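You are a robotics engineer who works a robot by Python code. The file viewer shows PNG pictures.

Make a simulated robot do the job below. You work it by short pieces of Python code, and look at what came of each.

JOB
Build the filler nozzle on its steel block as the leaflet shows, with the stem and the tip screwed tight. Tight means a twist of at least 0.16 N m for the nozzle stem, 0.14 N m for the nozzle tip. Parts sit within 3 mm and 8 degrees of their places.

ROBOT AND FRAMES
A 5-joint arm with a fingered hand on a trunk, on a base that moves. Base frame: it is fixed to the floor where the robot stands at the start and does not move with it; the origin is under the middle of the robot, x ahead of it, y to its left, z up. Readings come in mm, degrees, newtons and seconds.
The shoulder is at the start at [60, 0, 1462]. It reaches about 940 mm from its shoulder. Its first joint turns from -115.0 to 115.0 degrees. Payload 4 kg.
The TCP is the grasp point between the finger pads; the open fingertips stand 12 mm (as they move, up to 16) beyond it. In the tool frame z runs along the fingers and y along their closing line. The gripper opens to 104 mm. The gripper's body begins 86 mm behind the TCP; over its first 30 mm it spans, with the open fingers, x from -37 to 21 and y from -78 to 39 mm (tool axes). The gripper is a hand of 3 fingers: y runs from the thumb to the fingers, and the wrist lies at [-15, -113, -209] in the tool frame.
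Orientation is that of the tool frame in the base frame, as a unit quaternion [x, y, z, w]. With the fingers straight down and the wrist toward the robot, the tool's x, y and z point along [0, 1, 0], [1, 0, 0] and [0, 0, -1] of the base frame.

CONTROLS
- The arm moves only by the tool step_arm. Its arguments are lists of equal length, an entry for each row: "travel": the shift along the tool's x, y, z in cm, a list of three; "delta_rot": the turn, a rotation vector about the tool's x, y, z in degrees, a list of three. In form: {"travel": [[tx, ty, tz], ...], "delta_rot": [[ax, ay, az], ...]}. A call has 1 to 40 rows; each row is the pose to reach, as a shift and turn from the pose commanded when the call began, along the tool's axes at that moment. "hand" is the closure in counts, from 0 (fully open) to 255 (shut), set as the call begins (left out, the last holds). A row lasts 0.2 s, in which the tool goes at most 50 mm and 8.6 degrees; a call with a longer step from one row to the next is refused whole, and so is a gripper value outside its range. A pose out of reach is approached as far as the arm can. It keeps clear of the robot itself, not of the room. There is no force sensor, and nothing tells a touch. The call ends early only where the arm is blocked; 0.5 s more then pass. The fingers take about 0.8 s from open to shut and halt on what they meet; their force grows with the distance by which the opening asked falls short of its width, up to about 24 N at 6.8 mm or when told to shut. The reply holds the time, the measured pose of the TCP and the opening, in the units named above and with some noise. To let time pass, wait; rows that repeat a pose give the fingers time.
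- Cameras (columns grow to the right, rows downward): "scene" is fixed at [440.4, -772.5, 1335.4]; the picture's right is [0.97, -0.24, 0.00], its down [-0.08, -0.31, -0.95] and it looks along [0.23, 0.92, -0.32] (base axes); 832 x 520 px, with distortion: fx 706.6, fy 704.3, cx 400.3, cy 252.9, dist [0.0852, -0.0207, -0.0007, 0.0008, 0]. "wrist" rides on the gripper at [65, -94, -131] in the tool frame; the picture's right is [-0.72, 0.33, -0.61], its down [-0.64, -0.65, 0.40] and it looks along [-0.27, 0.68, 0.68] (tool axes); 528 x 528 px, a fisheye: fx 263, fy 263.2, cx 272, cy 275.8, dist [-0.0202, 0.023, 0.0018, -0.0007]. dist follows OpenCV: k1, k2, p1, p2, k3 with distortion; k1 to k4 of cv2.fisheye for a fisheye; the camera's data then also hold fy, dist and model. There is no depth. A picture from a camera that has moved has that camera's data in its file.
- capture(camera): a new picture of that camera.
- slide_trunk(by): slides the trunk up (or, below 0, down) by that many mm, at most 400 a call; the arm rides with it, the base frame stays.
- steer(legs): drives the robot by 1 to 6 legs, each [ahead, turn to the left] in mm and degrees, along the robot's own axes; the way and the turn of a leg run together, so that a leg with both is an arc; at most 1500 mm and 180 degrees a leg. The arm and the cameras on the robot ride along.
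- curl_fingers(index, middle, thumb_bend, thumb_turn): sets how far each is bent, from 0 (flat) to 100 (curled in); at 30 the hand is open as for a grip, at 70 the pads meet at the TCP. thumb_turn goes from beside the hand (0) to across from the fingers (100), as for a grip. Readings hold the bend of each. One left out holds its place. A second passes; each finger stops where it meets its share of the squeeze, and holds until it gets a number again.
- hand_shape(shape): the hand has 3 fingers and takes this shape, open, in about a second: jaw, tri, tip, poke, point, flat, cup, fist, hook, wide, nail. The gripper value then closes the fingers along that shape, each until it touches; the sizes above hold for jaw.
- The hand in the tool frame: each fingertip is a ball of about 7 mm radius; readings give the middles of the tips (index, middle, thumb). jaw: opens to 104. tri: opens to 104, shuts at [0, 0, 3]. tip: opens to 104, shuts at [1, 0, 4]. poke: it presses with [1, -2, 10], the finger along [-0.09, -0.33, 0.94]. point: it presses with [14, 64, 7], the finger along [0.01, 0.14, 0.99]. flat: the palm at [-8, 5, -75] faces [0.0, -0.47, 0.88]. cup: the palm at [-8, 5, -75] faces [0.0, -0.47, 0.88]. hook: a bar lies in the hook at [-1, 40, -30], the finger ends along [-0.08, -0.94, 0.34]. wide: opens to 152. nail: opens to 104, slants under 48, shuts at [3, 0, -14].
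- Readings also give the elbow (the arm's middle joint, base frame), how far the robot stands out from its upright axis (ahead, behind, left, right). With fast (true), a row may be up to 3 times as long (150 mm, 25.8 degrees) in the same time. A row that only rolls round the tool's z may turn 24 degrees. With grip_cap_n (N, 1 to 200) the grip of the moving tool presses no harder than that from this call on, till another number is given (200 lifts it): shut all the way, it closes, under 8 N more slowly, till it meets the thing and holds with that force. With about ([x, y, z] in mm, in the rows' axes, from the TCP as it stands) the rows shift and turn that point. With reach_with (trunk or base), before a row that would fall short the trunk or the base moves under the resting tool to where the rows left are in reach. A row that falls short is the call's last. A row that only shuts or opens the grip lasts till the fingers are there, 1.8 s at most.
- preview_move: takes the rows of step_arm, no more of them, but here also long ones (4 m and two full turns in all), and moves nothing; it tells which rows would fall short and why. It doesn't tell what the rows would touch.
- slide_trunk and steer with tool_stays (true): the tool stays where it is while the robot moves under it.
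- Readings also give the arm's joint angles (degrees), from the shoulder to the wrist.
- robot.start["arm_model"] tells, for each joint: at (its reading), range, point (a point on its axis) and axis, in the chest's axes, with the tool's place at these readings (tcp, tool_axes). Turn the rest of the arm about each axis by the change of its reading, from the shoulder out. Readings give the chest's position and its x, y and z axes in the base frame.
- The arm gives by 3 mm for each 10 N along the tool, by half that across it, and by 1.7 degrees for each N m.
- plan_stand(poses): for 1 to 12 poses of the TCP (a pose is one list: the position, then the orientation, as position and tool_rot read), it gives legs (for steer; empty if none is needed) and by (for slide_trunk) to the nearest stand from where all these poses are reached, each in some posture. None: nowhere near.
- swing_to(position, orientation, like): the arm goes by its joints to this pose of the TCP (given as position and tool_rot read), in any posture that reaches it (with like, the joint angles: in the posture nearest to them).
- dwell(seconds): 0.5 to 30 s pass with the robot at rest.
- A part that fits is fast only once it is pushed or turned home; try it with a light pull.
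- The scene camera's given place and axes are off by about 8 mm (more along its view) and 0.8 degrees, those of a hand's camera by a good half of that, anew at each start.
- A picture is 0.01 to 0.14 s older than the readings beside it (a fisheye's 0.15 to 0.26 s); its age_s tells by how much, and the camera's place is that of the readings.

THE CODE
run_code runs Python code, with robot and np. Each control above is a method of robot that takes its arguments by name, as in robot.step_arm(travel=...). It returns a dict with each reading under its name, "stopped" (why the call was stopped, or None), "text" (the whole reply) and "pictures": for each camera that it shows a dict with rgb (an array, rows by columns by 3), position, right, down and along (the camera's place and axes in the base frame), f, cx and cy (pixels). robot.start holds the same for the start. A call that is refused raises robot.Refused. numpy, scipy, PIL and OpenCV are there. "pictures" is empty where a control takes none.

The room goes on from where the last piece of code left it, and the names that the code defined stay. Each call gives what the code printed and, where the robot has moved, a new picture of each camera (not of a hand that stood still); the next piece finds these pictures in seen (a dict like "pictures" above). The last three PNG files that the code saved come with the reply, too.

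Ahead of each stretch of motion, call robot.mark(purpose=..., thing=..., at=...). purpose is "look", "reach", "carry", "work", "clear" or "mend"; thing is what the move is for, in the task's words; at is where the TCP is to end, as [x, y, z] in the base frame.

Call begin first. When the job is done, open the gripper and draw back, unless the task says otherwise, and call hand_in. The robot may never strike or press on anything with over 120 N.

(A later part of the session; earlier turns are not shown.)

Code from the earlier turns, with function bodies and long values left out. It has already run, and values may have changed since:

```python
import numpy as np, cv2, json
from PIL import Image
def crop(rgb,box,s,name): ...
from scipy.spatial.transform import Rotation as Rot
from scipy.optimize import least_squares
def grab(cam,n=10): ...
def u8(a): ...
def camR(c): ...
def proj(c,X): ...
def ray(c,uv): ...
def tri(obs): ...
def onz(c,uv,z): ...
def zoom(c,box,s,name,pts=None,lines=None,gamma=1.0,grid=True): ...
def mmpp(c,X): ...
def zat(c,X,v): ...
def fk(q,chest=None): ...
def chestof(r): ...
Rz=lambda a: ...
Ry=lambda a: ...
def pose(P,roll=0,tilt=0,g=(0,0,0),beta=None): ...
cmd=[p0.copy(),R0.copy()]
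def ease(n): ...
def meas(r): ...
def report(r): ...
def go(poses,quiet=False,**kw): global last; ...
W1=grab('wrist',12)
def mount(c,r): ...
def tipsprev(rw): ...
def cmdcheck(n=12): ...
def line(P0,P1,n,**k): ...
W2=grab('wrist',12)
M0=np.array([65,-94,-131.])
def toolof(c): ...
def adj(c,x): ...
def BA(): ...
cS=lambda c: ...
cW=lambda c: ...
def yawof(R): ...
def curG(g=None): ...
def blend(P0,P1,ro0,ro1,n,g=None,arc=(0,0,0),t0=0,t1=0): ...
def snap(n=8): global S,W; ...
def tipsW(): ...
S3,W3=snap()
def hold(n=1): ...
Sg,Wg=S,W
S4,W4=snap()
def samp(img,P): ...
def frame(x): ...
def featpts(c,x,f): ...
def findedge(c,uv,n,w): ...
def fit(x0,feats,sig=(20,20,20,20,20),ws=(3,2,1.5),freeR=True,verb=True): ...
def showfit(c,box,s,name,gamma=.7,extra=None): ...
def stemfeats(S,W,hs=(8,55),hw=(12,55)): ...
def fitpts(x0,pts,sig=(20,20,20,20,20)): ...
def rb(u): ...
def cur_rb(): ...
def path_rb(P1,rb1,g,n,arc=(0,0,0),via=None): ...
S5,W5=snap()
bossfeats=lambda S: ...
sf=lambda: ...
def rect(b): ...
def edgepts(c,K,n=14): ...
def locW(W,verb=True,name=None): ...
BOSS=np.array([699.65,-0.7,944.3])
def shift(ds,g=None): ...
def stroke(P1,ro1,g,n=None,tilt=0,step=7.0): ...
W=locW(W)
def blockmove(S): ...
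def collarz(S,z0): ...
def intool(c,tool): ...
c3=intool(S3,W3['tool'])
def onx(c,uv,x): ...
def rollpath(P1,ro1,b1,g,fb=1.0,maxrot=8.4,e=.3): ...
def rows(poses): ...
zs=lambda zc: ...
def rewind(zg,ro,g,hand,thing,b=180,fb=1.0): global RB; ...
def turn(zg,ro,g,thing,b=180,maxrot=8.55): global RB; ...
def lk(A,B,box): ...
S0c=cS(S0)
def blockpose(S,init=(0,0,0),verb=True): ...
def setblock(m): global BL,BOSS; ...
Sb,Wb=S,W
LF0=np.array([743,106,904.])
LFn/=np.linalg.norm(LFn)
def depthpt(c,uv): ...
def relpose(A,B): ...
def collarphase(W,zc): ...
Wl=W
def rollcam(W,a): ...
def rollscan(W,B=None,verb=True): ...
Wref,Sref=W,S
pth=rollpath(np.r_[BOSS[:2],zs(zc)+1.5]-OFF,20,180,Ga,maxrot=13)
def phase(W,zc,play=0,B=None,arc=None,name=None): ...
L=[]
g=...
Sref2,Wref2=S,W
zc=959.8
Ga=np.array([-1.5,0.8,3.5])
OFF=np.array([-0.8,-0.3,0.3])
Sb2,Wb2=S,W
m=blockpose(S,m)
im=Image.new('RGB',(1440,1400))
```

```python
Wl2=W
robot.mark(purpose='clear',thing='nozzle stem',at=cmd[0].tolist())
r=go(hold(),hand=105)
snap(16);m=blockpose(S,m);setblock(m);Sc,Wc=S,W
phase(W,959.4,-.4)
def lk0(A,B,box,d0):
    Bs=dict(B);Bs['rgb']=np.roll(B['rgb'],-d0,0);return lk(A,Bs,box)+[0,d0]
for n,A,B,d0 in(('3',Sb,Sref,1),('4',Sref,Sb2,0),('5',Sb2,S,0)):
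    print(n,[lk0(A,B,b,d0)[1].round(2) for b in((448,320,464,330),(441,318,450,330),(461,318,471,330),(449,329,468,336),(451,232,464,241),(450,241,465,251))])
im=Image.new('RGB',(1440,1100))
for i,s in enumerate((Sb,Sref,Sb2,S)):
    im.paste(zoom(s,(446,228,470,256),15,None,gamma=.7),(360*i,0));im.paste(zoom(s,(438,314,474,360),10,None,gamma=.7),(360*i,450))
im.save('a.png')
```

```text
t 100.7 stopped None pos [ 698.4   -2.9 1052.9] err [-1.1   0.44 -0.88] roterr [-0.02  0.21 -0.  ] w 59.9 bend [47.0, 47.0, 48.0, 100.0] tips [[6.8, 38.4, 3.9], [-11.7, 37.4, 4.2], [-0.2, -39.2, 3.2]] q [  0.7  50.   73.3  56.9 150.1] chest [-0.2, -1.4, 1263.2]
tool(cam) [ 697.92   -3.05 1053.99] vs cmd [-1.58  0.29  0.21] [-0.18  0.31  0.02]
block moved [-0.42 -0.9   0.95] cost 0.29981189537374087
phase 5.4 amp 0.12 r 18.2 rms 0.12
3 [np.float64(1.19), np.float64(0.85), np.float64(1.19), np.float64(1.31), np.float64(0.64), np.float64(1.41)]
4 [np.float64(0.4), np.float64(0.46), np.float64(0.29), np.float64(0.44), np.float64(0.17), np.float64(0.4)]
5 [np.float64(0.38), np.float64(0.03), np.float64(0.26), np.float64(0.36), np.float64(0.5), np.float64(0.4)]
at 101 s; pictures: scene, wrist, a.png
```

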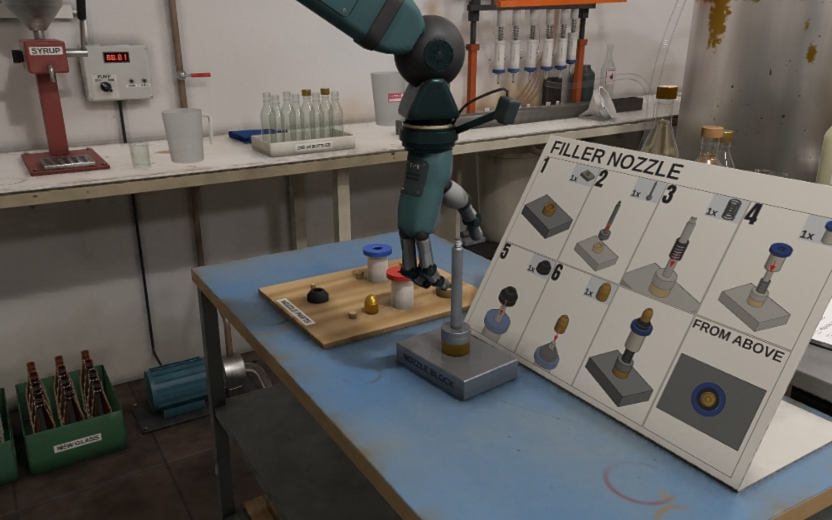

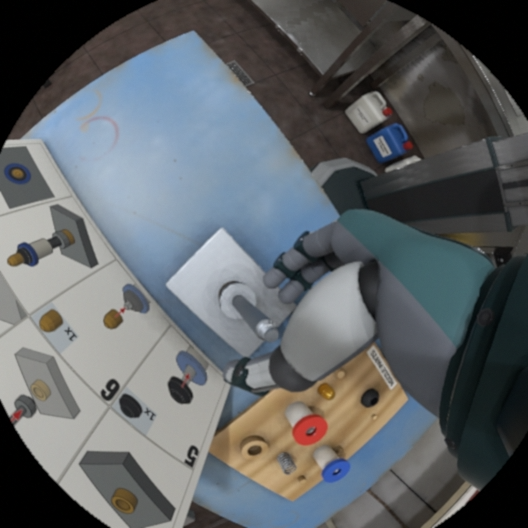

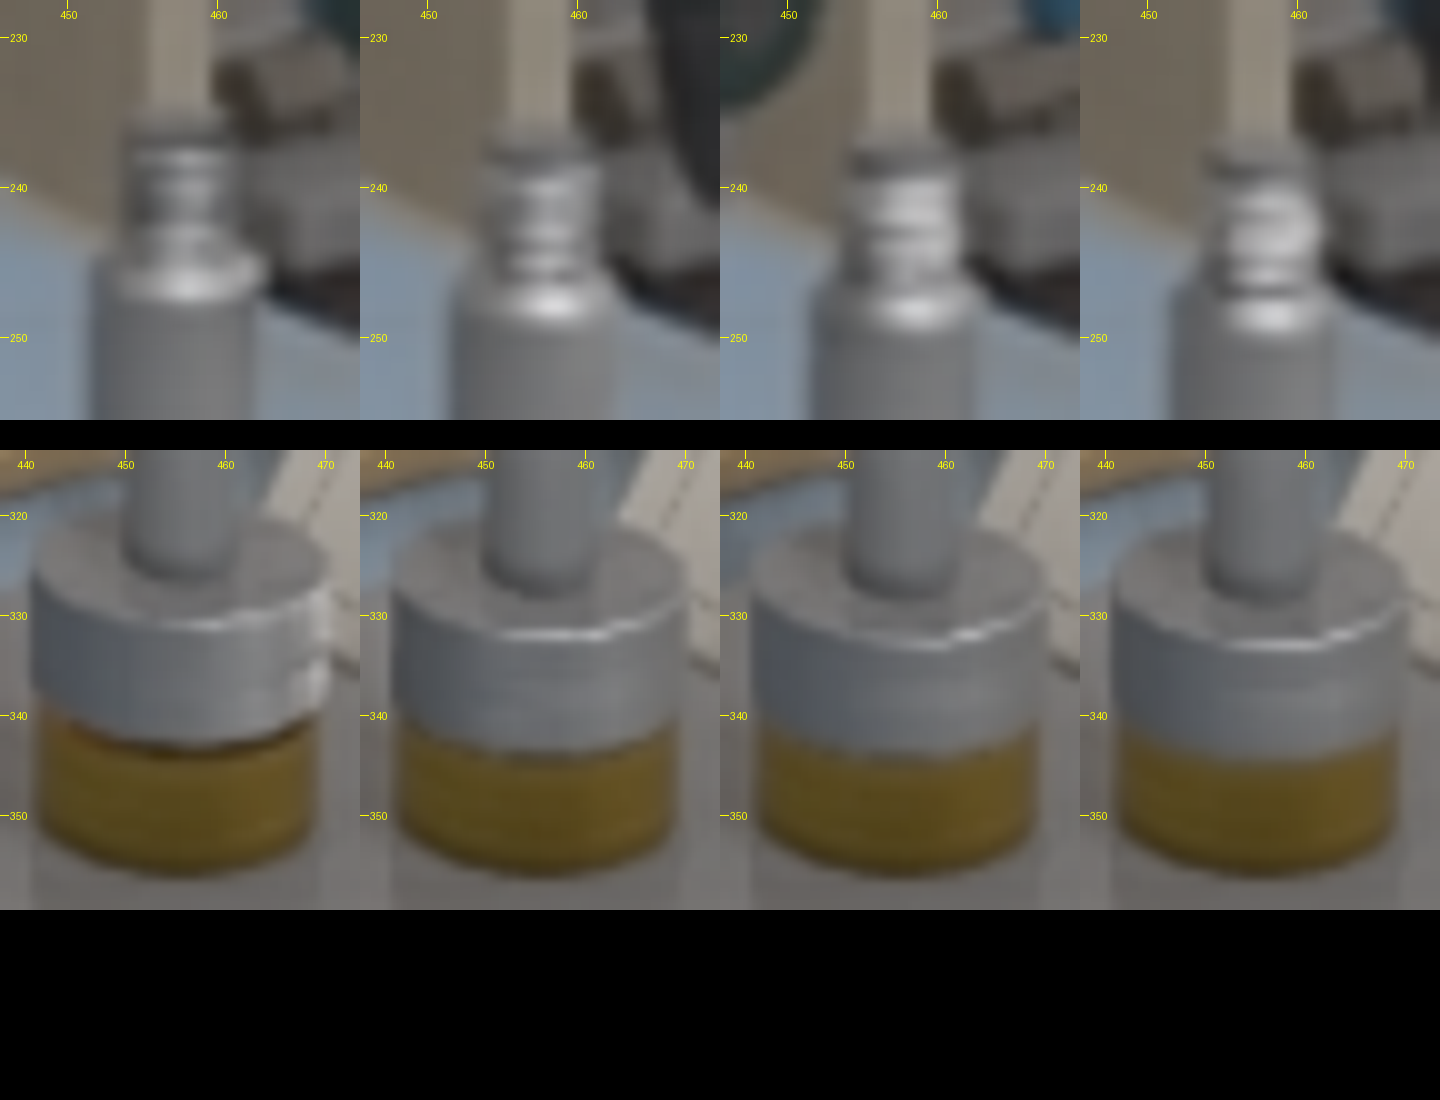

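```python
def handpts(yt):
    """spheres (centre, r) of the jaw hand with its tips at +-yt"""
    d=yt-30
    ch=[[((0,-yt,3),7),((0,-yt-9.4,-16.3),8.5),((0,-43.2-d*.55,-52),11.5),((0,-42,-100),17)],
        [((6.5,yt,3.5),7),((10,yt+8+max(0,-d)*.25,-8.5),7.5),((12,47.4+d*.6,-35),9),((12,22,-80),10)],
        [((-11,yt,3.5),7),((-16,yt+8+max(0,-d)*.25,-8.5),7.5),((-16,47.4+d*.6,-35),9),((-20,22,-80),10)]]
    C=[];Rr=[]
    for c in ch:
        for (a,ra),(b,rb_) in zip(c,c[1:]):
            for s in np.linspace(0,1,6): C.append(np.array(a)*(1-s)+np.array(b)*s);Rr.append(ra*(1-s)+rb_*s)
    for x in np.linspace(-29,15,7):
        for y in np.linspace(-70,30,14):
            for k in(8,20,35): C.append(np.array([x,y,-75+(y-5)*.534])+k*np.array([0,.47,-.88]));Rr.append(8)
    for s in(150,180,210): C.append(np.array([-15,44.2,0])-(s+15)*np.array([0,.6018,.7986]));Rr.append(42)
    C.append(M0);Rr.append(25)
    return np.array(C),np.array(Rr)
def clear(poses,yt,cyls):
    C,Rr=handpts(yt);out=[]
    for p,R in poses:
        X=p+C@R.T;m=[]
        for (x,y,r,z0,z1) in cyls:
            dr=np.hypot(X[:,0]-x,X[:,1]-y)-r;dz=np.maximum(z0-X[:,2],X[:,2]-z1)
            m.append((np.where((dr<0)&(dz<0),np.maximum(dr,dz),np.hypot(np.maximum(dr,0),np.maximum(dz,0)))-Rr).min())
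        n=LFn*np.sign((np.array([0,0,1000])-LF0)@LFn);s=(X-LF0)@np.array([.335,-.942,0]);ok=(s>-Rr-5)&(X[:,2]<1165+Rr)
        m.append(((X-LF0)@n-Rr)[ok].min() if ok.any() else 99);out.append(m)
    return np.array(out)
zc=959.3
stemc=lambda:[(*BOSS[:2],7,zc,zc+105.5),(*BOSS[:2],5,zc,zc+117.5),(*BOSS[:2],19,927,zc),(*BOSS[:2],78,890,927.5)]
Gc=np.array([-2.0,0.3,3.5])
def betaof(ro,tilt=0): return rb(pose([700,0,1000],roll=ro,tilt=tilt)[1][2])[1]
sm=lambda s:(lambda t:t*t*(3-2*t))(np.clip(s,0,1))
P0=cmd[0]+cmd[1]@Gc;P1=np.r_[BOSS[:2],952.6]-OFF;n=24;pth=[]
for i in range(1,n+1):
    s=i/n;a=.6*sm(s/.72)+.4*min(1,s/.72);b=sm(s/.66);c=sm((s-.5)/.5)
    pth.append(pose(P0+(P1-P0)*[a,a,c],roll=150+(41.5-150)*a,beta=180+(betaof(41.5)-180)*b,g=Gc))
def maxstep(pth):
    Q=[tuple(cmd)]+list(pth);return max(np.degrees(Rot.from_matrix(a[1].T@b[1]).magnitude()) for a,b in zip(Q,Q[1:])),max(np.linalg.norm(a[0]-b[0]) for a,b in zip(Q,Q[1:]))
print(maxstep(pth));print(clear(pth,38,stemc()).round(0).T)
print(clear([pose(P1,roll=ro,g=Gc) for ro in(41.5,50,57,63)],25,stemc()).round(0).T,[round(yawof(pose(P1,roll=ro,g=Gc)[1]),1) for ro in(41.5,50,57,63)])
print(robot.preview_move(**rows(pth))['text'])
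```

```text
(np.float64(9.014555666706531), np.float64(12.200933332258263))
[[ 16.  16.  15.  14.  13.  12.  12.  13.  15.  17.  19.  21.  23.  24.  24.  24.  24.  19.  13.  11.  11.  11.  11.  11.]
 [ 18.  17.  17.  16.  15.  14.  14.  15.  17.  19.  21.  23.  25.  26.  26.  26.  21.  15.  13.  13.  13.  13.  13.  13.]
 [ 62.  62.  60.  59.  58.  58.  58.  58.  60.  63.  66.  70.  72.  70.  64.  56.  47.  36.  26.  17.  13.  12.  12.  12.]
 [ 93.  93.  92.  90.  89.  89.  89.  90.  91.  94.  97. 100. 101.  99.  93.  85.  75.  63.  51.  39.  29.  21.  16.  14.]
 [119. 120. 122. 124. 127. 130. 129. 126. 123. 120. 118. 117. 115. 111. 106. 100.  94.  87.  81.  76.  71.  67.  64.  63.]]
[[11. 12. 12. 12.]
 [13. 14. 14. 14.]
 [-1. -1. -1. -1.]
 [14. 13. 12. 11.]
 [69. 72. 74. 76.]] [np.float64(-35.1), np.float64(-41.1), np.float64(-45.6), np.float64(-49.0)]
every row is in reach
fingertips at the last pose, as now bent (base frame): [[735.0, -17.0, 956.0], [725.0, -29.0, 948.0], [668.0, 22.0, 954.0]]
at 101 s; pictures: scene, wrist
```

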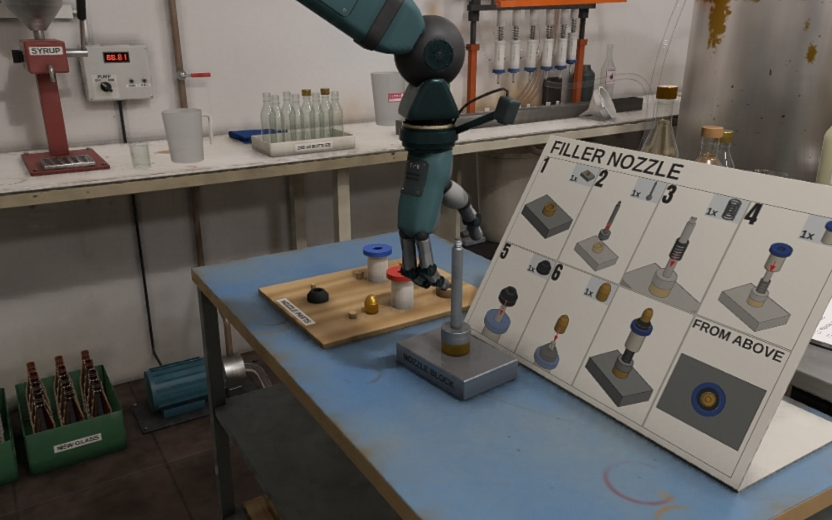

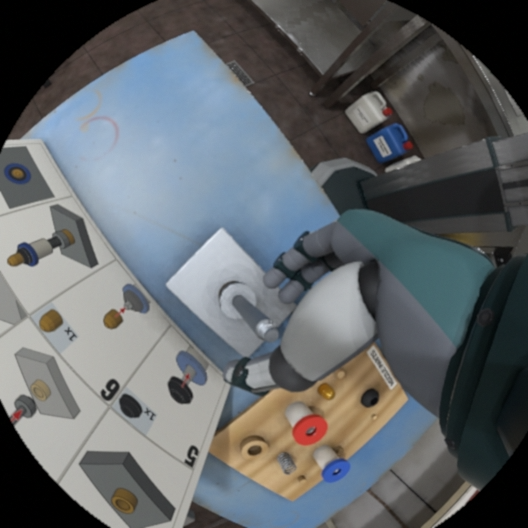

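```python
n=27;pth=[];ro1=38.5
for i in range(1,n+1):
    s=i/n;a=.6*sm(s/.72)+.4*min(1,s/.72);b=sm(s/.66);c=sm((s-.5)/.5)
    pth.append(pose(P0+(P1-P0)*[a,a,c],roll=150+(ro1-150)*a,beta=180+(betaof(ro1)-180)*b,g=Gc))
print(maxstep(pth),clear(pth,38,stemc()).min(0))
robot.mark(purpose='reach',thing='nozzle stem',at=pth[-1][0].tolist())
r=go(pth);RB=list(cur_rb())
snap();m=blockpose(S,m);print(tipsW()-np.r_[BOSS[:2],0]);Sd,Wd=S,W
zoom(S,(380,215,530,375),7,'a.png',gamma=.6,pts=proj(S,tipsW()));zoom(W,(190,240,380,420),6,'b.png',gamma=.7)
```

```text
(np.float64(8.14480410427878), np.float64(10.909528161072558)) [ 7.47  9.47 11.86 13.91 61.8 ]
t 106.3 stopped None pos [700.2  -1.6 955.6] err [ 0.26 -0.7  -0.72] roterr [ 0.17  0.03 -0.1 ] w 60.1 bend [47.0, 47.0, 48.0, 100.0] tips [[6.2, 36.9, 4.6], [-11.7, 37.4, 4.2], [-0.2, -39.2, 3.2]] q [  3.1  53.2  99.7 -16.7  38.6] chest [-0.0, -1.5, 1263.2]
tool(cam) [699.63  -1.86 956.43] vs cmd [-0.31 -0.97  0.11] [-0.03  0.05 -0.14]
block moved [-0.4  -0.97  0.95] cost 0.6020537555484373
[[ 35.47 -14.03 954.93]
 [ 26.98 -27.98 947.58]
 [-31.81  22.12 953.48]]
at 106 s; pictures: scene, wrist, a.png, b.png
```

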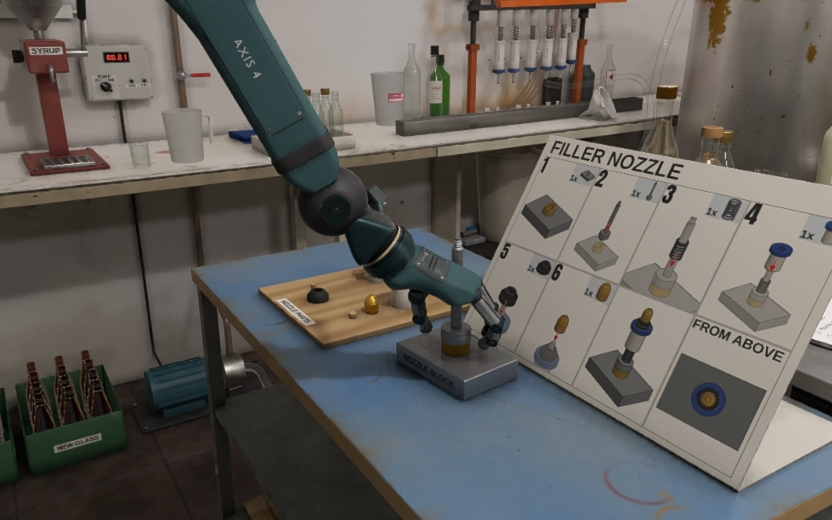

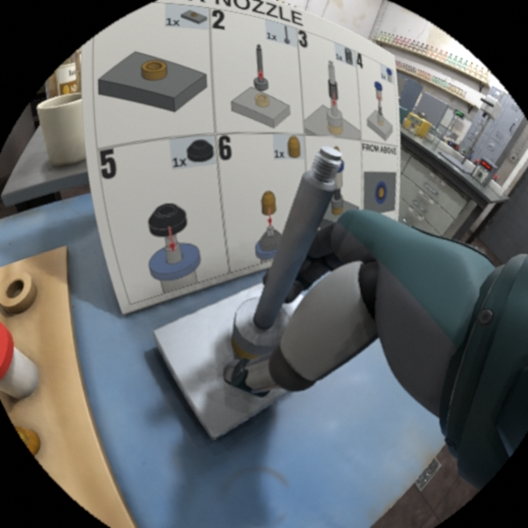

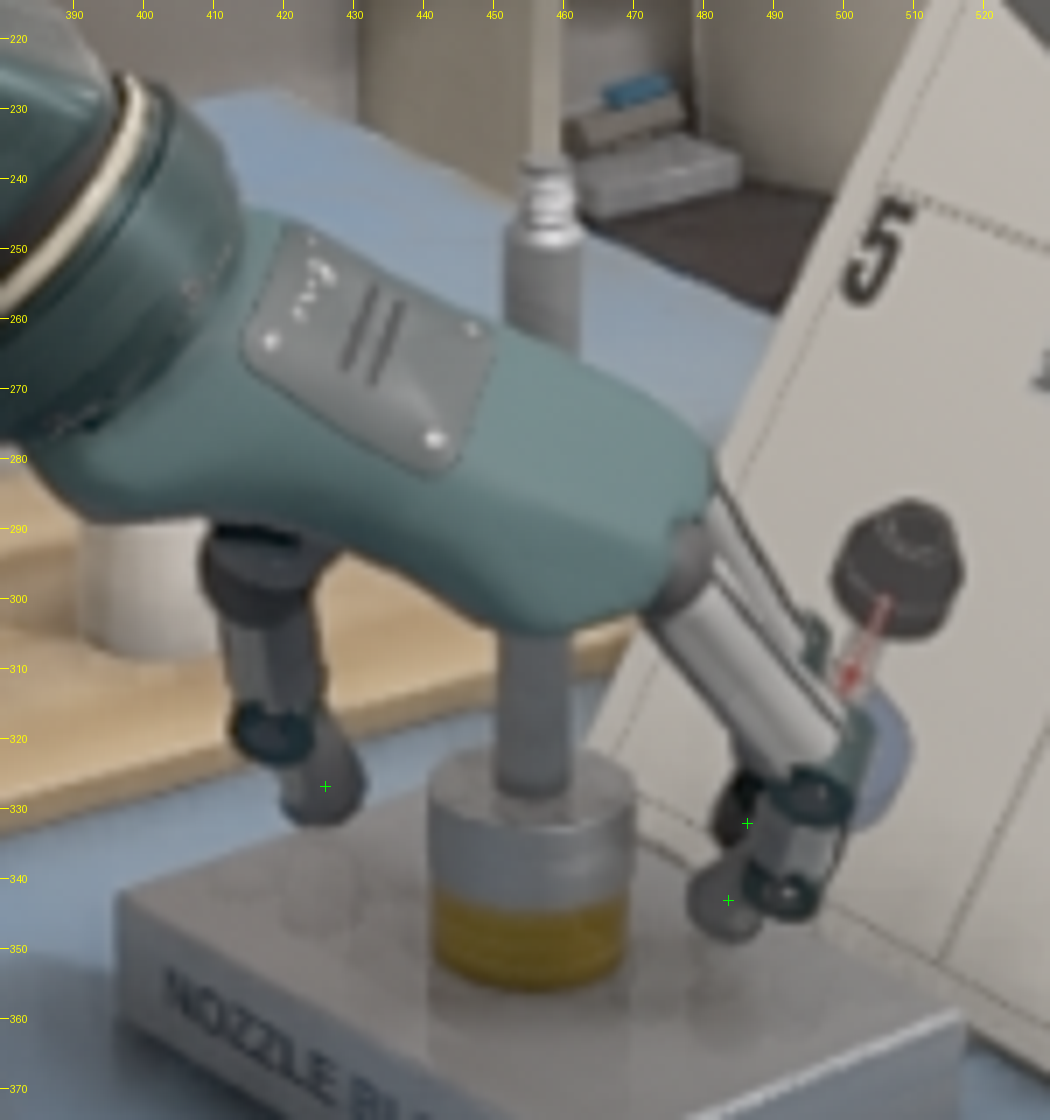

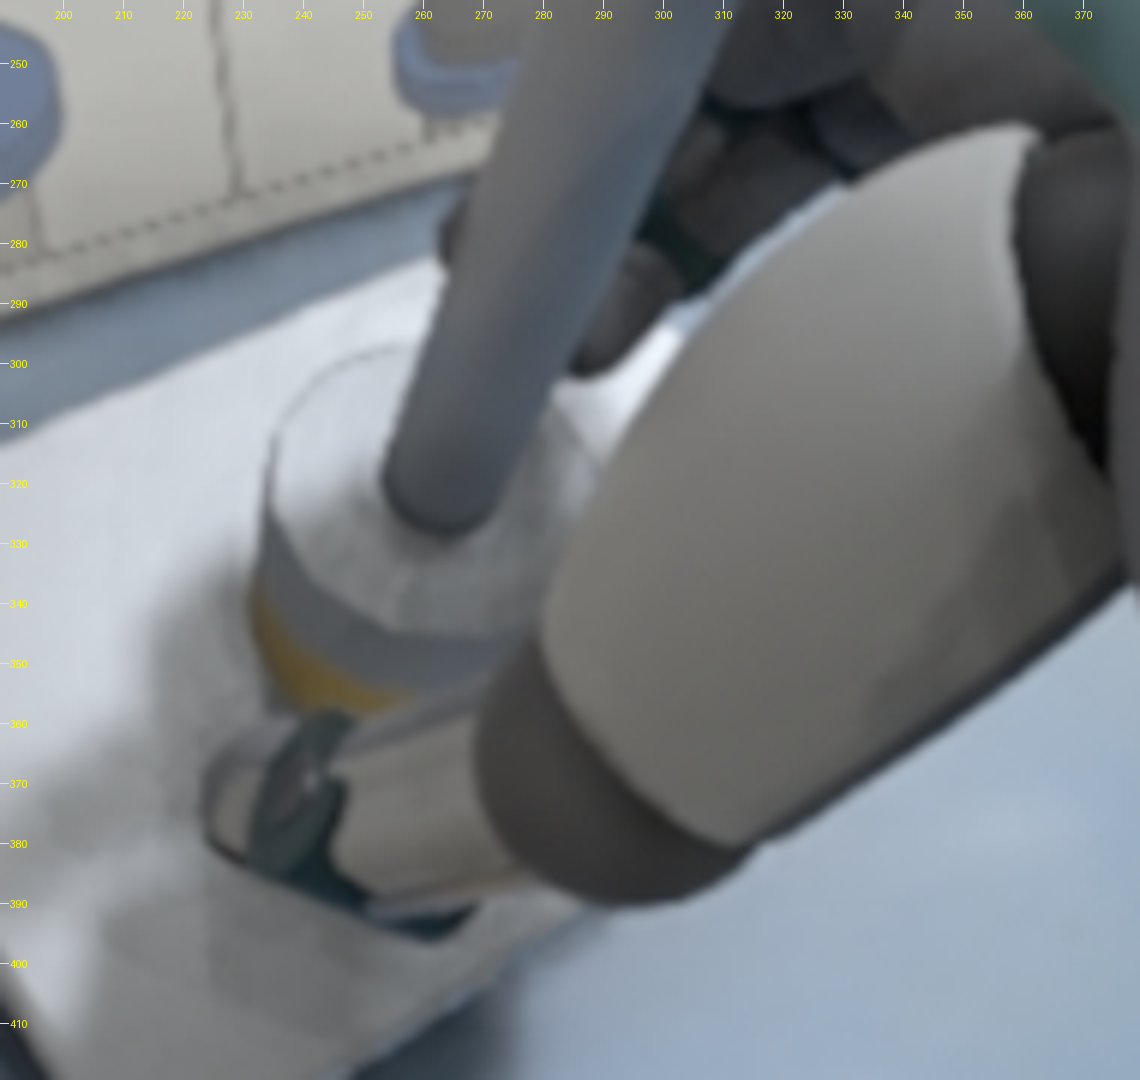

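```python
robot.mark(purpose='work',thing='nozzle stem',at=cmd[0].tolist())
r=go(hold(),hand=255,grip_cap_n=22)
snap();Se,We=S,W
pth=blend(P1,P1+[0,0,1.0],38.5,63,7,g=Gc)
r=go(pth);RB=list(cur_rb())
snap();m2=blockpose(S,m);print(tipsW()-np.r_[BOSS[:2],0]);Sf,Wf=S,W
zoom(S,(380,215,530,375),7,'a.png',gamma=.6,pts=proj(S,tipsW()))
def topview(W,z,rad=26,s=14,c=None):
    c=BOSS[:2] if c is None else c
    g=np.arange(-rad,rad,1/s);X,Y=np.meshgrid(g,-g);uv=proj(W,np.c_[X.ravel()+c[0],Y.ravel()+c[1],np.full(X.size,z)])
    return Image.fromarray(u8(samp(W['rgb'],uv).reshape(len(g),len(g),3)))
im=Image.new('RGB',(1460,730));im.paste(topview(Wd,zc),(0,0));im.paste(topview(W,zc),(730,0));im.save('b.png')
```

```text
t 108.0 stopped None pos [700.2  -1.8 955.5] err [ 0.26 -0.9  -0.82] roterr [-0.01  0.06 -0.02] w 32.1 bend [59.0, 59.0, 57.0, 100.0] tips [[5.9, 21.7, 4.3], [-11.0, 21.7, 4.2], [1.3, -23.8, 2.9]] q [  3.1  53.2  99.8 -16.7  38.5] chest [0.1, -1.7, 1263.2]
tool(cam) [699.61  -2.18 956.33] vs cmd [-0.32 -1.28  0.  ] [-0.03  0.06 -0.14]
t 109.8 stopped None pos [699.7  -0.6 955.6] err [ 0.91  1.38 -1.49] roterr [-0.29  0.23  0.31] w 29.6 bend [58.0, 58.0, 58.0, 100.0] tips [[6.2, 22.5, 3.7], [-11.4, 23.2, 4.9], [-0.9, -23.1, 2.3]] q [  3.5  57.7 106.8 -43.2  62.5] chest [-0.7, -0.3, 1263.1]
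tool(cam) [699.45  -1.96 957.14] vs cmd [0.65 0.02 0.05] [-0.5   0.16  0.3 ]
block moved [-0.47 -1.    0.95] cost 0.8218136934879792
[[ 20.21 -12.72 959.54]
 [ 12.79 -20.28 945.42]
 [-14.17  17.74 954.85]]
at 110 s; pictures: scene, wrist, a.png, b.png
```

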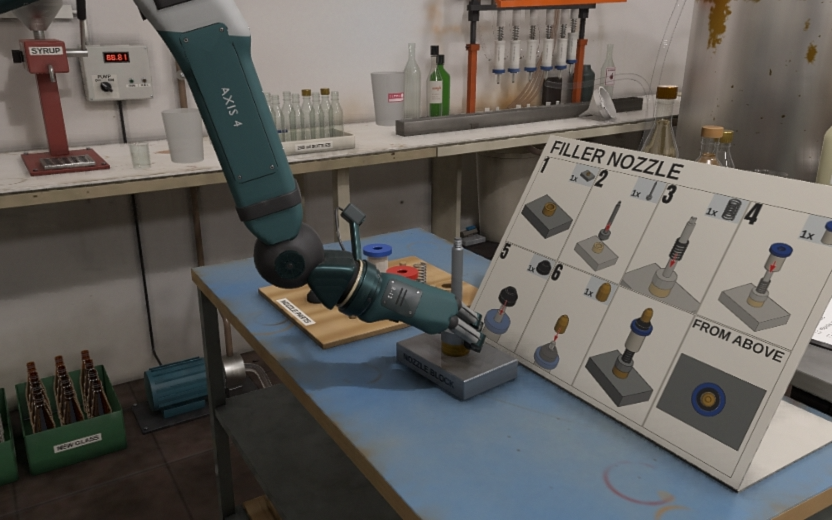

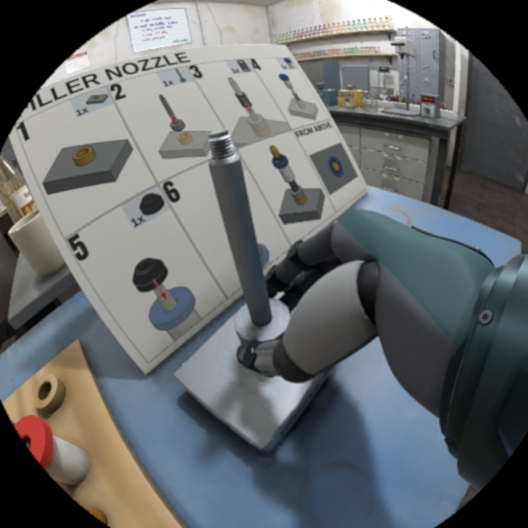

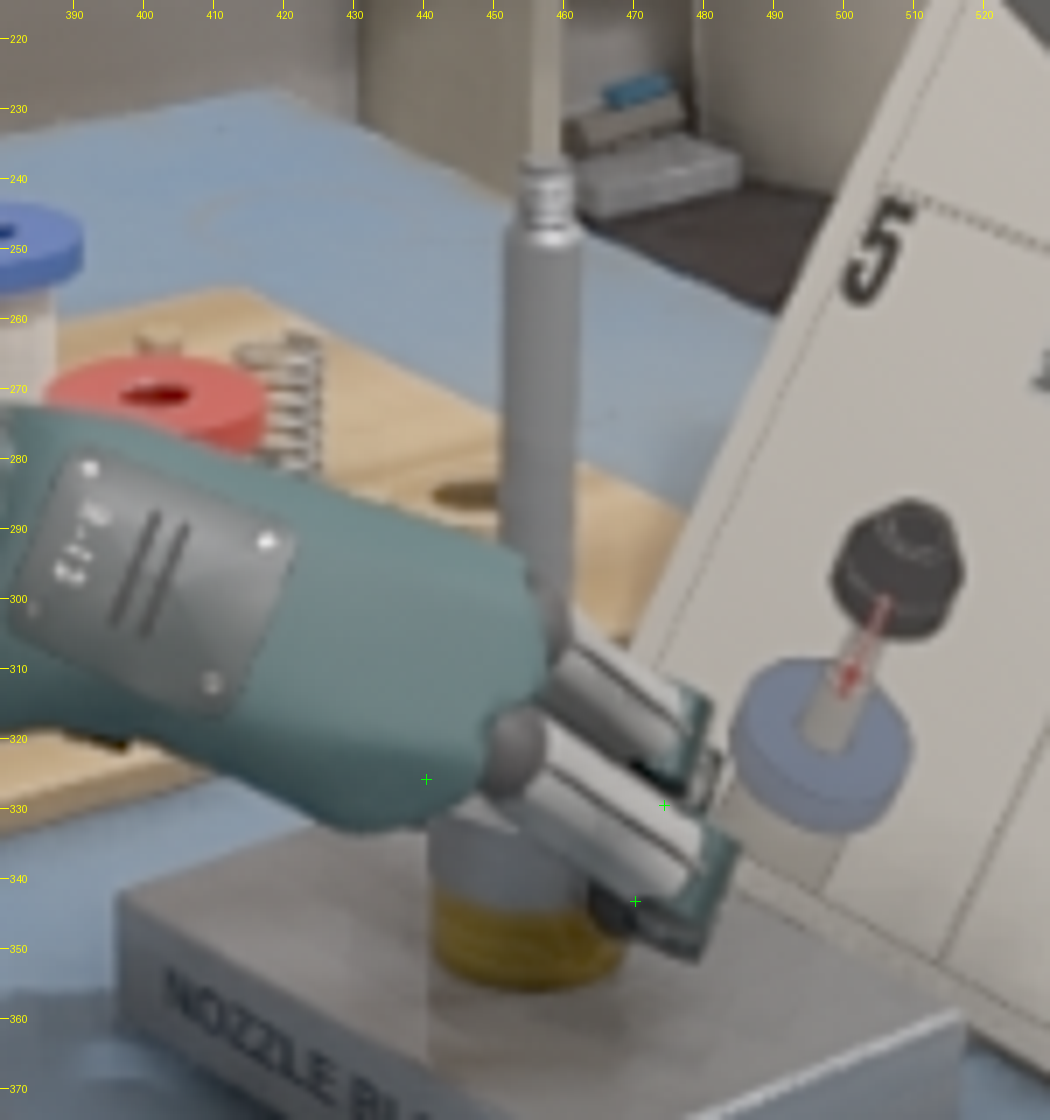

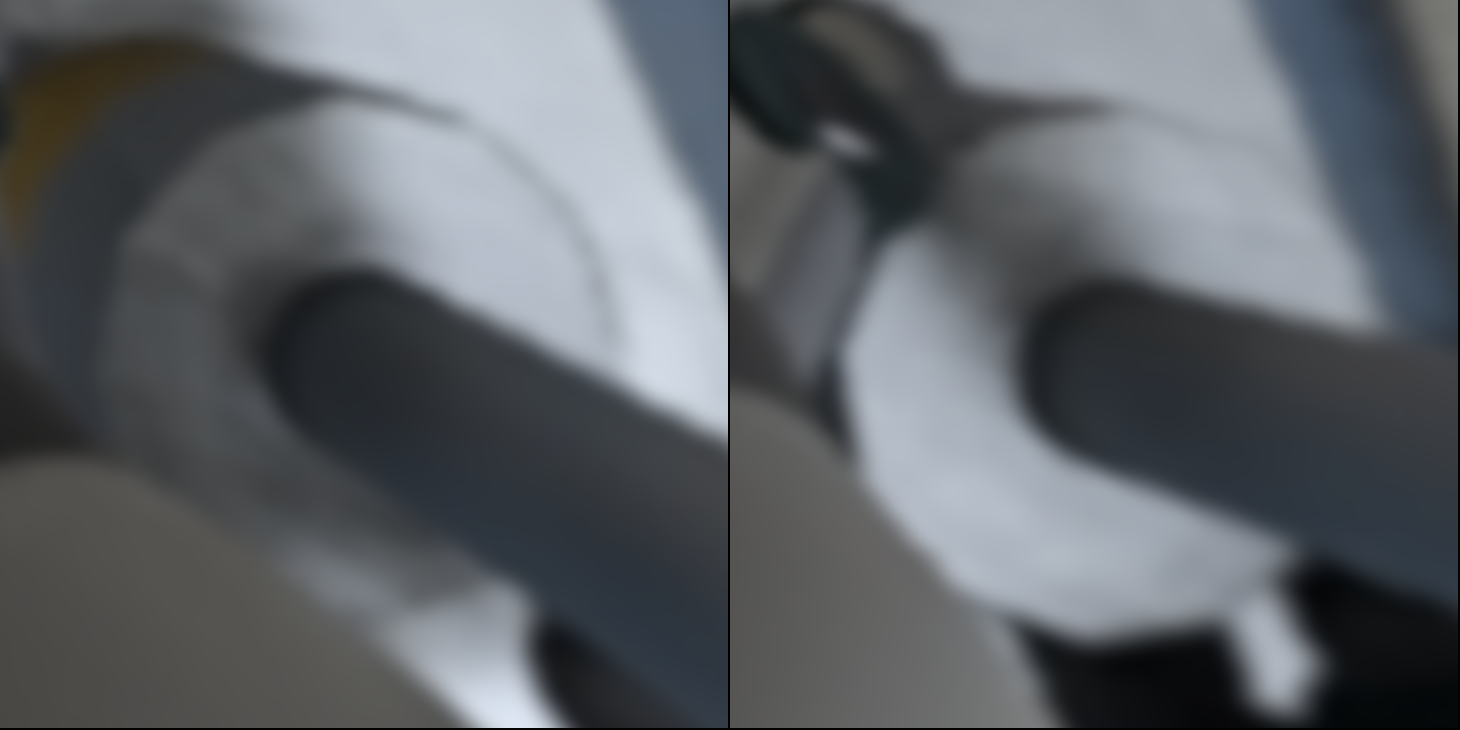

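```python
def phase2(W,z,arcs,r0=18.6):
    a=np.radians(np.concatenate([np.arange(p,q,1.5) for p,q in arcs]));o=np.r_[BOSS[:2],z];D=np.c_[np.cos(a),np.sin(a),0*a]
    rr=np.arange(r0-3,r0+3,.05);uv=proj(W,(o+rr[None,:,None]*D[:,None]).reshape(-1,3)).reshape(len(a),len(rr),2)
    I=samp(W['rgb'],uv).mean(2);g=np.maximum(-np.gradient(I,axis=1),0)**4;e=(g*rr).sum(1)/g.sum(1)
    A=np.c_[np.ones_like(a),np.cos(a),np.sin(a),np.cos(2*a),np.sin(2*a),np.cos(12*a),np.sin(12*a)]
    k=least_squares(lambda k:np.r_[(A@k-e)/.1,k[3:5]/.3,k[1:3]/2],np.r_[r0,np.zeros(6)],loss='soft_l1').x
    ph=np.degrees(np.arctan2(k[6],k[5]))/12%30
    print('phase',round(ph,1),'amp',round(np.hypot(k[5],k[6]),2),'fit',k[:3],'rms',round(np.std(e-A@k),2));return ph
phase2(Wd,zc,[(65,190)]);phase2(We,zc,[(65,125)]);phase2(Wf,zc,[(85,125),(150,210),(250,295)])
for w in(Wd,We,Wf): rollscan(w)
im=Image.new('RGB',(1460,730));im.paste(topview(We,zc),(0,0));im.paste(topview(Wf,zc),(730,0));im.save('b.png')
```

```text
phase 3.4 amp 0.2 fit [18.39 -0.8  -0.5 ] rms 0.13
phase 2.1 amp 0.17 fit [17.13 -0.67  0.9 ] rms 0.02
phase 28.2 amp 0.22 fit [18.62  1.09 -0.9 ] rms 0.25
roll play: block 0.05 board 0.35 both 0.3
roll play: block -0.45 board 0.05 both -0.1
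roll play: block -1.8 board -0.45 both -1.35
at 110 s; pictures: b.png
```

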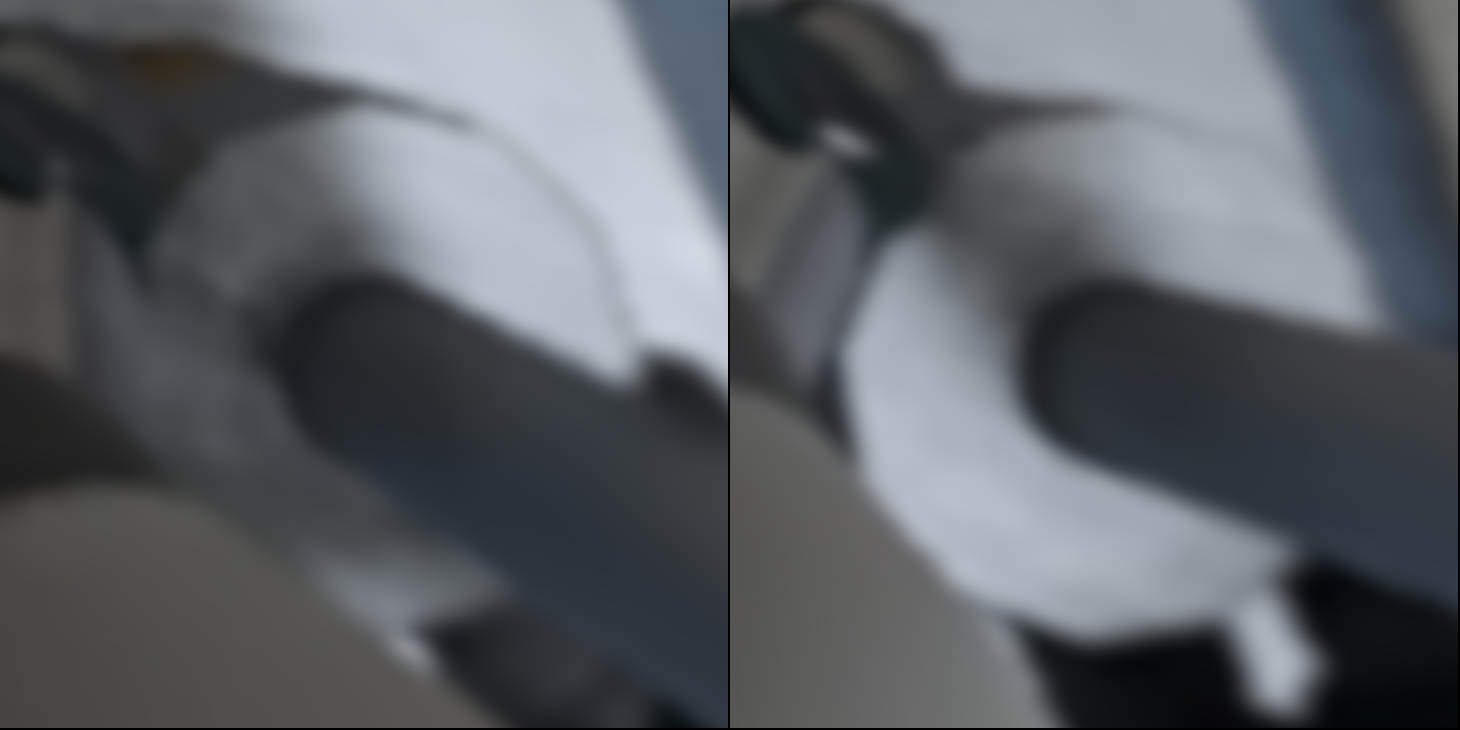

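```python
pth=hold(1)+blend(P1+[0,0,1],P1,63,38.5,6,g=Gc)
robot.mark(purpose='reach',thing='nozzle stem',at=pth[-1][0].tolist())
r=go(pth,hand=125)
snap();Sd2,Wd2=S,W;phase2(W,zc,[(65,190)]);rollscan(W)
robot.mark(purpose='work',thing='nozzle stem',at=cmd[0].tolist())
r=go(hold(),hand=255,grip_cap_n=200)
pth=blend(P1,P1+[0,0,1.0],38.5,63,7,g=Gc)
r=go(pth);RB=list(cur_rb())
snap();m2=blockpose(S,m);Sf2,Wf2=S,W
phase2(W,zc,[(85,125),(150,210),(250,295)]);rollscan(W)
im=Image.new('RGB',(1460,1460));im.paste(topview(Wd,zc),(0,0));im.paste(topview(Wd2,zc),(730,0));im.paste(topview(Wf,zc),(0,730));im.paste(topview(Wf2,zc),(730,730));im.save('b.png')
```

```text
t 112.3 stopped None pos [700.1  -0.4 955.6] err [ 0.16  0.5  -0.72] roterr [-0.14 -0.04  0.21] w 52.9 bend [49.0, 50.0, 50.0, 100.0] tips [[6.5, 34.0, 4.0], [-10.9, 34.1, 4.3], [-0.4, -34.1, 2.9]] q [  3.1  53.1  99.9 -17.1  38.4] chest [1.3, 0.9, 1262.7]
tool(cam) [698.65  -0.25 957.6 ] vs cmd [-1.29  0.64  1.28] [ 0.   -0.17  0.03]
phase 26.0 amp 0.22 fit [19.73  0.73 -1.22] rms 0.13
roll play: block 0.35 board 1.4 both 0.05
t 114.0 stopped None pos [699.6  -1.7 955.2] err [-0.34 -0.8  -1.12] roterr [ 0.09 -0.17  0.11] w 30.8 bend [59.0, 59.0, 57.0, 100.0] tips [[6.3, 21.2, 3.9], [-11.4, 21.9, 3.9], [0.4, -23.8, 3.1]] q [  3.1  53.2  99.9 -17.2  38.5] chest [1.5, 1.1, 1262.7]
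t 115.9 stopped None pos [699.   -0.2 957.4] err [0.21 1.78 0.31] roterr [-0.33  0.06  0.53] w 28.7 bend [59.0, 58.0, 58.0, 100.0] tips [[6.9, 21.3, 4.1], [-11.1, 23.0, 4.0], [-2.8, -22.8, 1.8]] q [  3.5  57.7 106.7 -43.2  62.7] chest [0.9, -0.1, 1263.0]
tool(cam) [699.53   0.04 957.46] vs cmd [0.73 2.02 0.37] [-0.3   0.09  0.32]
block moved [-0.48 -0.98  0.94] cost 0.7697668554970111
phase 20.7 amp 0.15 fit [18.08 -0.05  0.52] rms 0.47
roll play: block -1.0 board -0.5 both -0.95
at 116 s; pictures: scene, wrist, b.png
```

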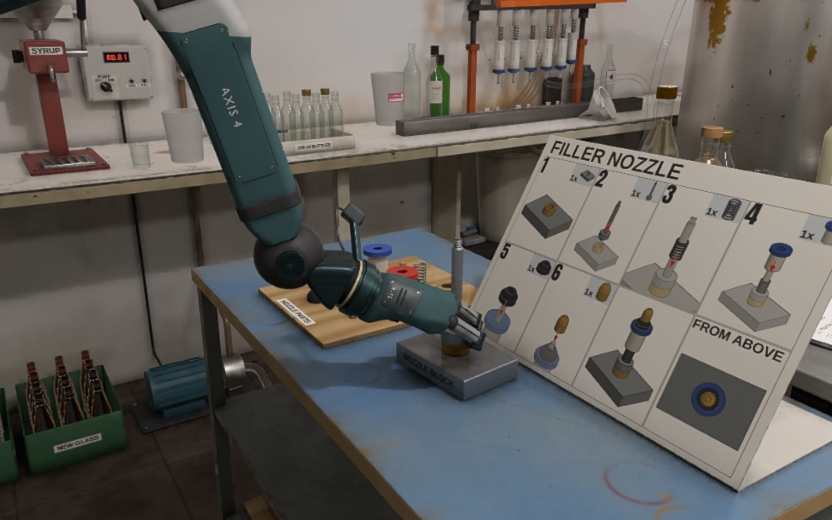

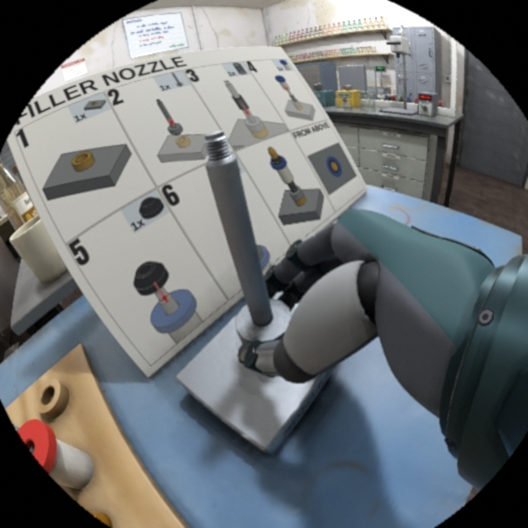

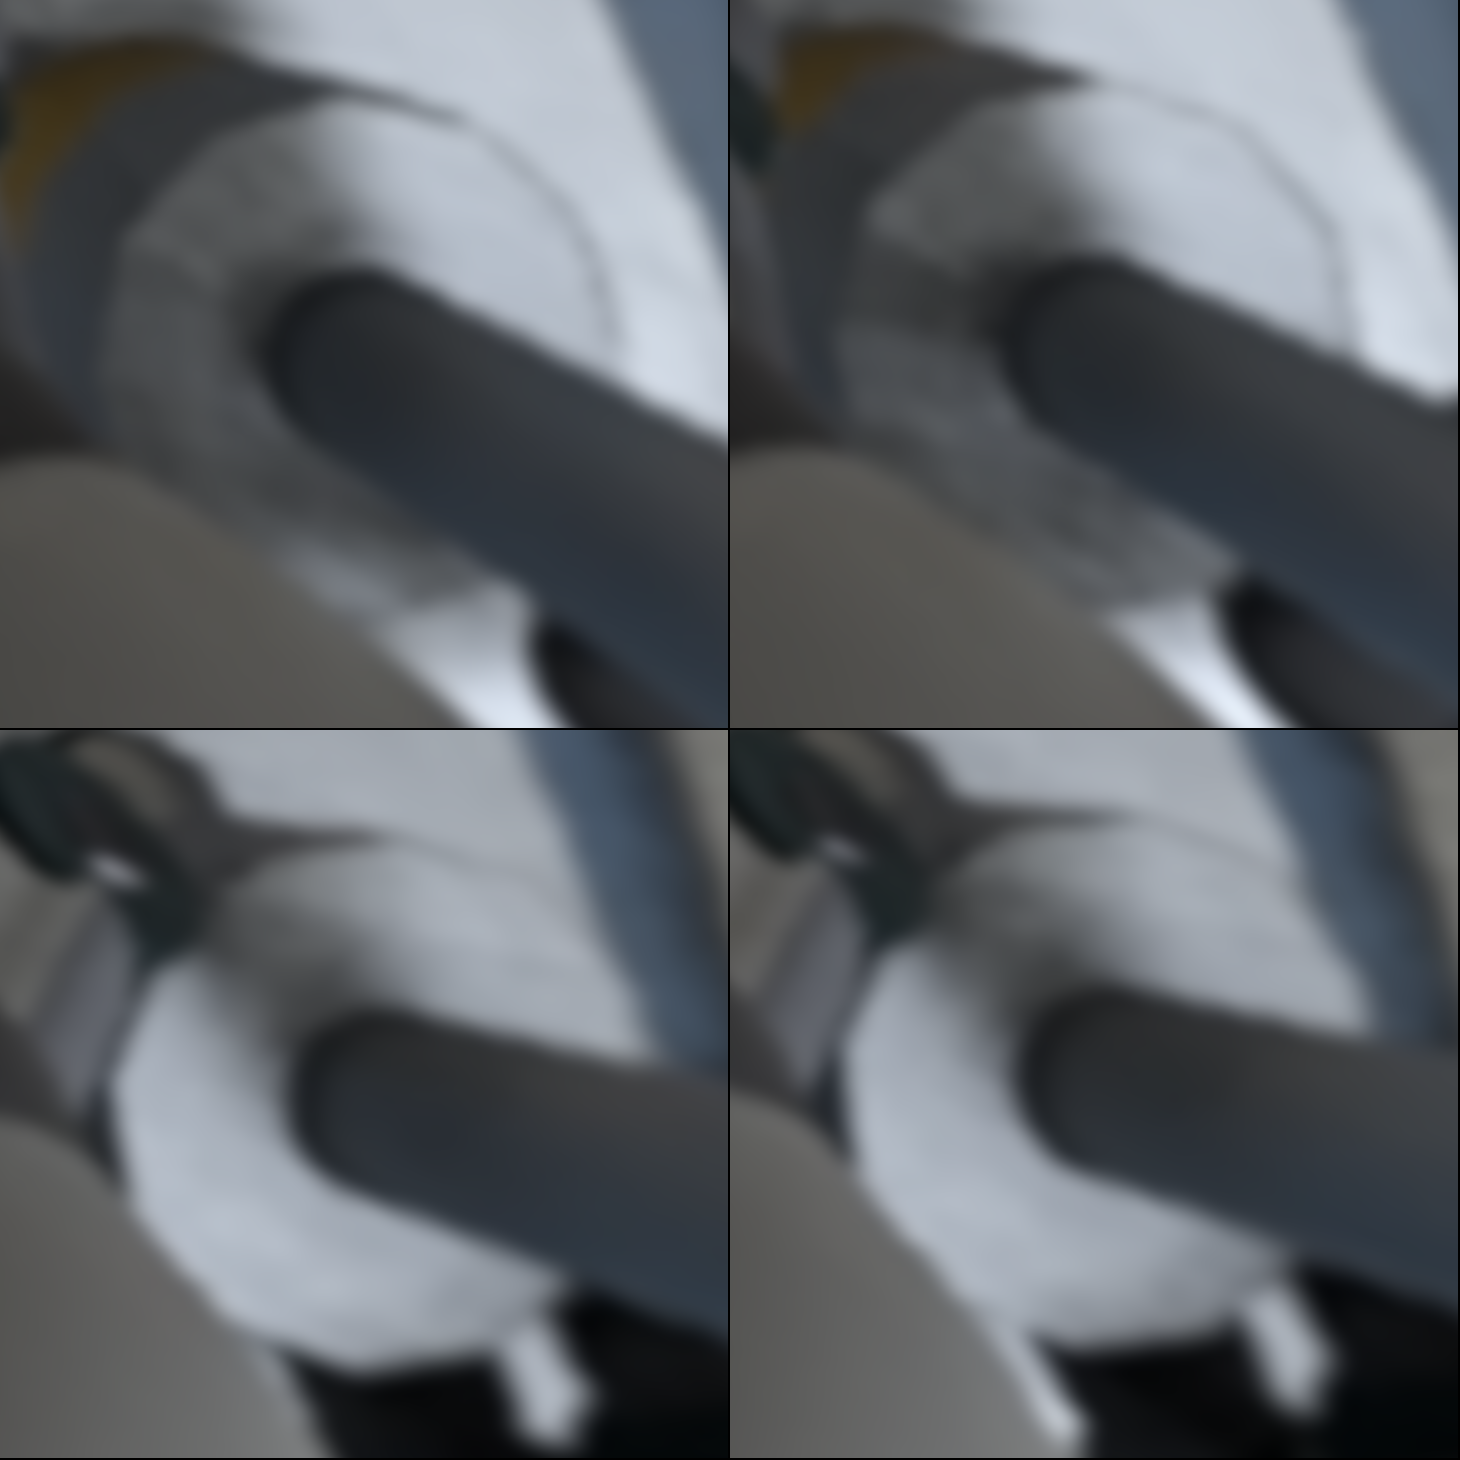

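```python
robot.mark(purpose='clear',thing='nozzle stem',at=cmd[0].tolist())
r=go(hold(),hand=115)
snap();Wf3=W
relpose(Wf2,Wf3);relpose(Wf,Wf2)
phase2(W,zc,[(85,210),(250,295)]);rollscan(W)
m=blockpose(S,m);
xsp=fit([726.5,275.8,909,0,0],[(S0c,('side',10.4,8,28,8,(1,))),(W3,('side',10.4,4,28,10,(1,-1))),(Wg,('side',10.4,4,28,10,(1,-1))),(W4,('side',10.4,4,28,10,(1,-1))),(cW(W1),('side',10.4,4,28,6,(1,-1))),(W5,('side',10.4,4,28,6,(1,-1)))],sig=(5,5,.01,.01,.01),ws=(2,1.5))
ims=[]
for c,s in((S0c,14),(cW(W1),12),(cW(W2),12),(W3,8),(W4,8),(W5,10)):
    u,v=proj(c,[*xsp[:2],926])[0].round().astype(int);h=int(230/s)
    L=[featpts(c,xsp,('rim',10.4,hh,-180,180,40))[0] for hh in(0,34)]
    ims.append(zoom(c,(u-h,v-h,u+h,v+h),s,None,lines=L,grid=False))
im=Image.new('RGB',(1410,940))
for i,a in enumerate(ims): im.paste(a,(470*(i%3),470*(i//3)))
im.save('a.png')
```

```text
t 117.2 stopped None pos [697.7  -2.3 956.6] err [-1.09 -0.32 -0.49] roterr [-0.    0.01 -0.13] w 57.0 bend [48.0, 48.0, 49.0, 100.0] tips [[6.3, 35.7, 4.4], [-10.4, 35.9, 4.4], [-0.2, -36.8, 2.7]] q [  3.6  57.8 106.9 -43.6  63.1] chest [-0.2, -0.4, 1263.7]
tool(cam) [699.35  -2.53 957.42] vs cmd [ 0.55 -0.55  0.33] [ 0.06 -0.06 -0.07]
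relpose: n 274 med 0.07078306182705774 rot deg [0.443, -0.332, -0.499] tcp shift [-1.84 -2.12 -0.08]
relpose: n 277 med 0.10554127476723352 rot deg [0.867, -0.929, -0.575] tcp shift [0.13 0.41 0.56]
phase 17.6 amp 0.09 fit [19.46  3.84  0.18] rms 0.44
roll play: block -1.5 board -0.4 both -0.55
block moved [-0.5  -0.98  0.99] cost 0.7100506169798102
fit [727.06 275.73 909.    -0.     0.  ] dr [-0.01  0.03  0.25  0.41  0.06 -0.11] sd [0.21 0.11 0.01 0.01 0.01] rms 0.3754417885903555
at 117 s; pictures: scene, wrist, a.png
```

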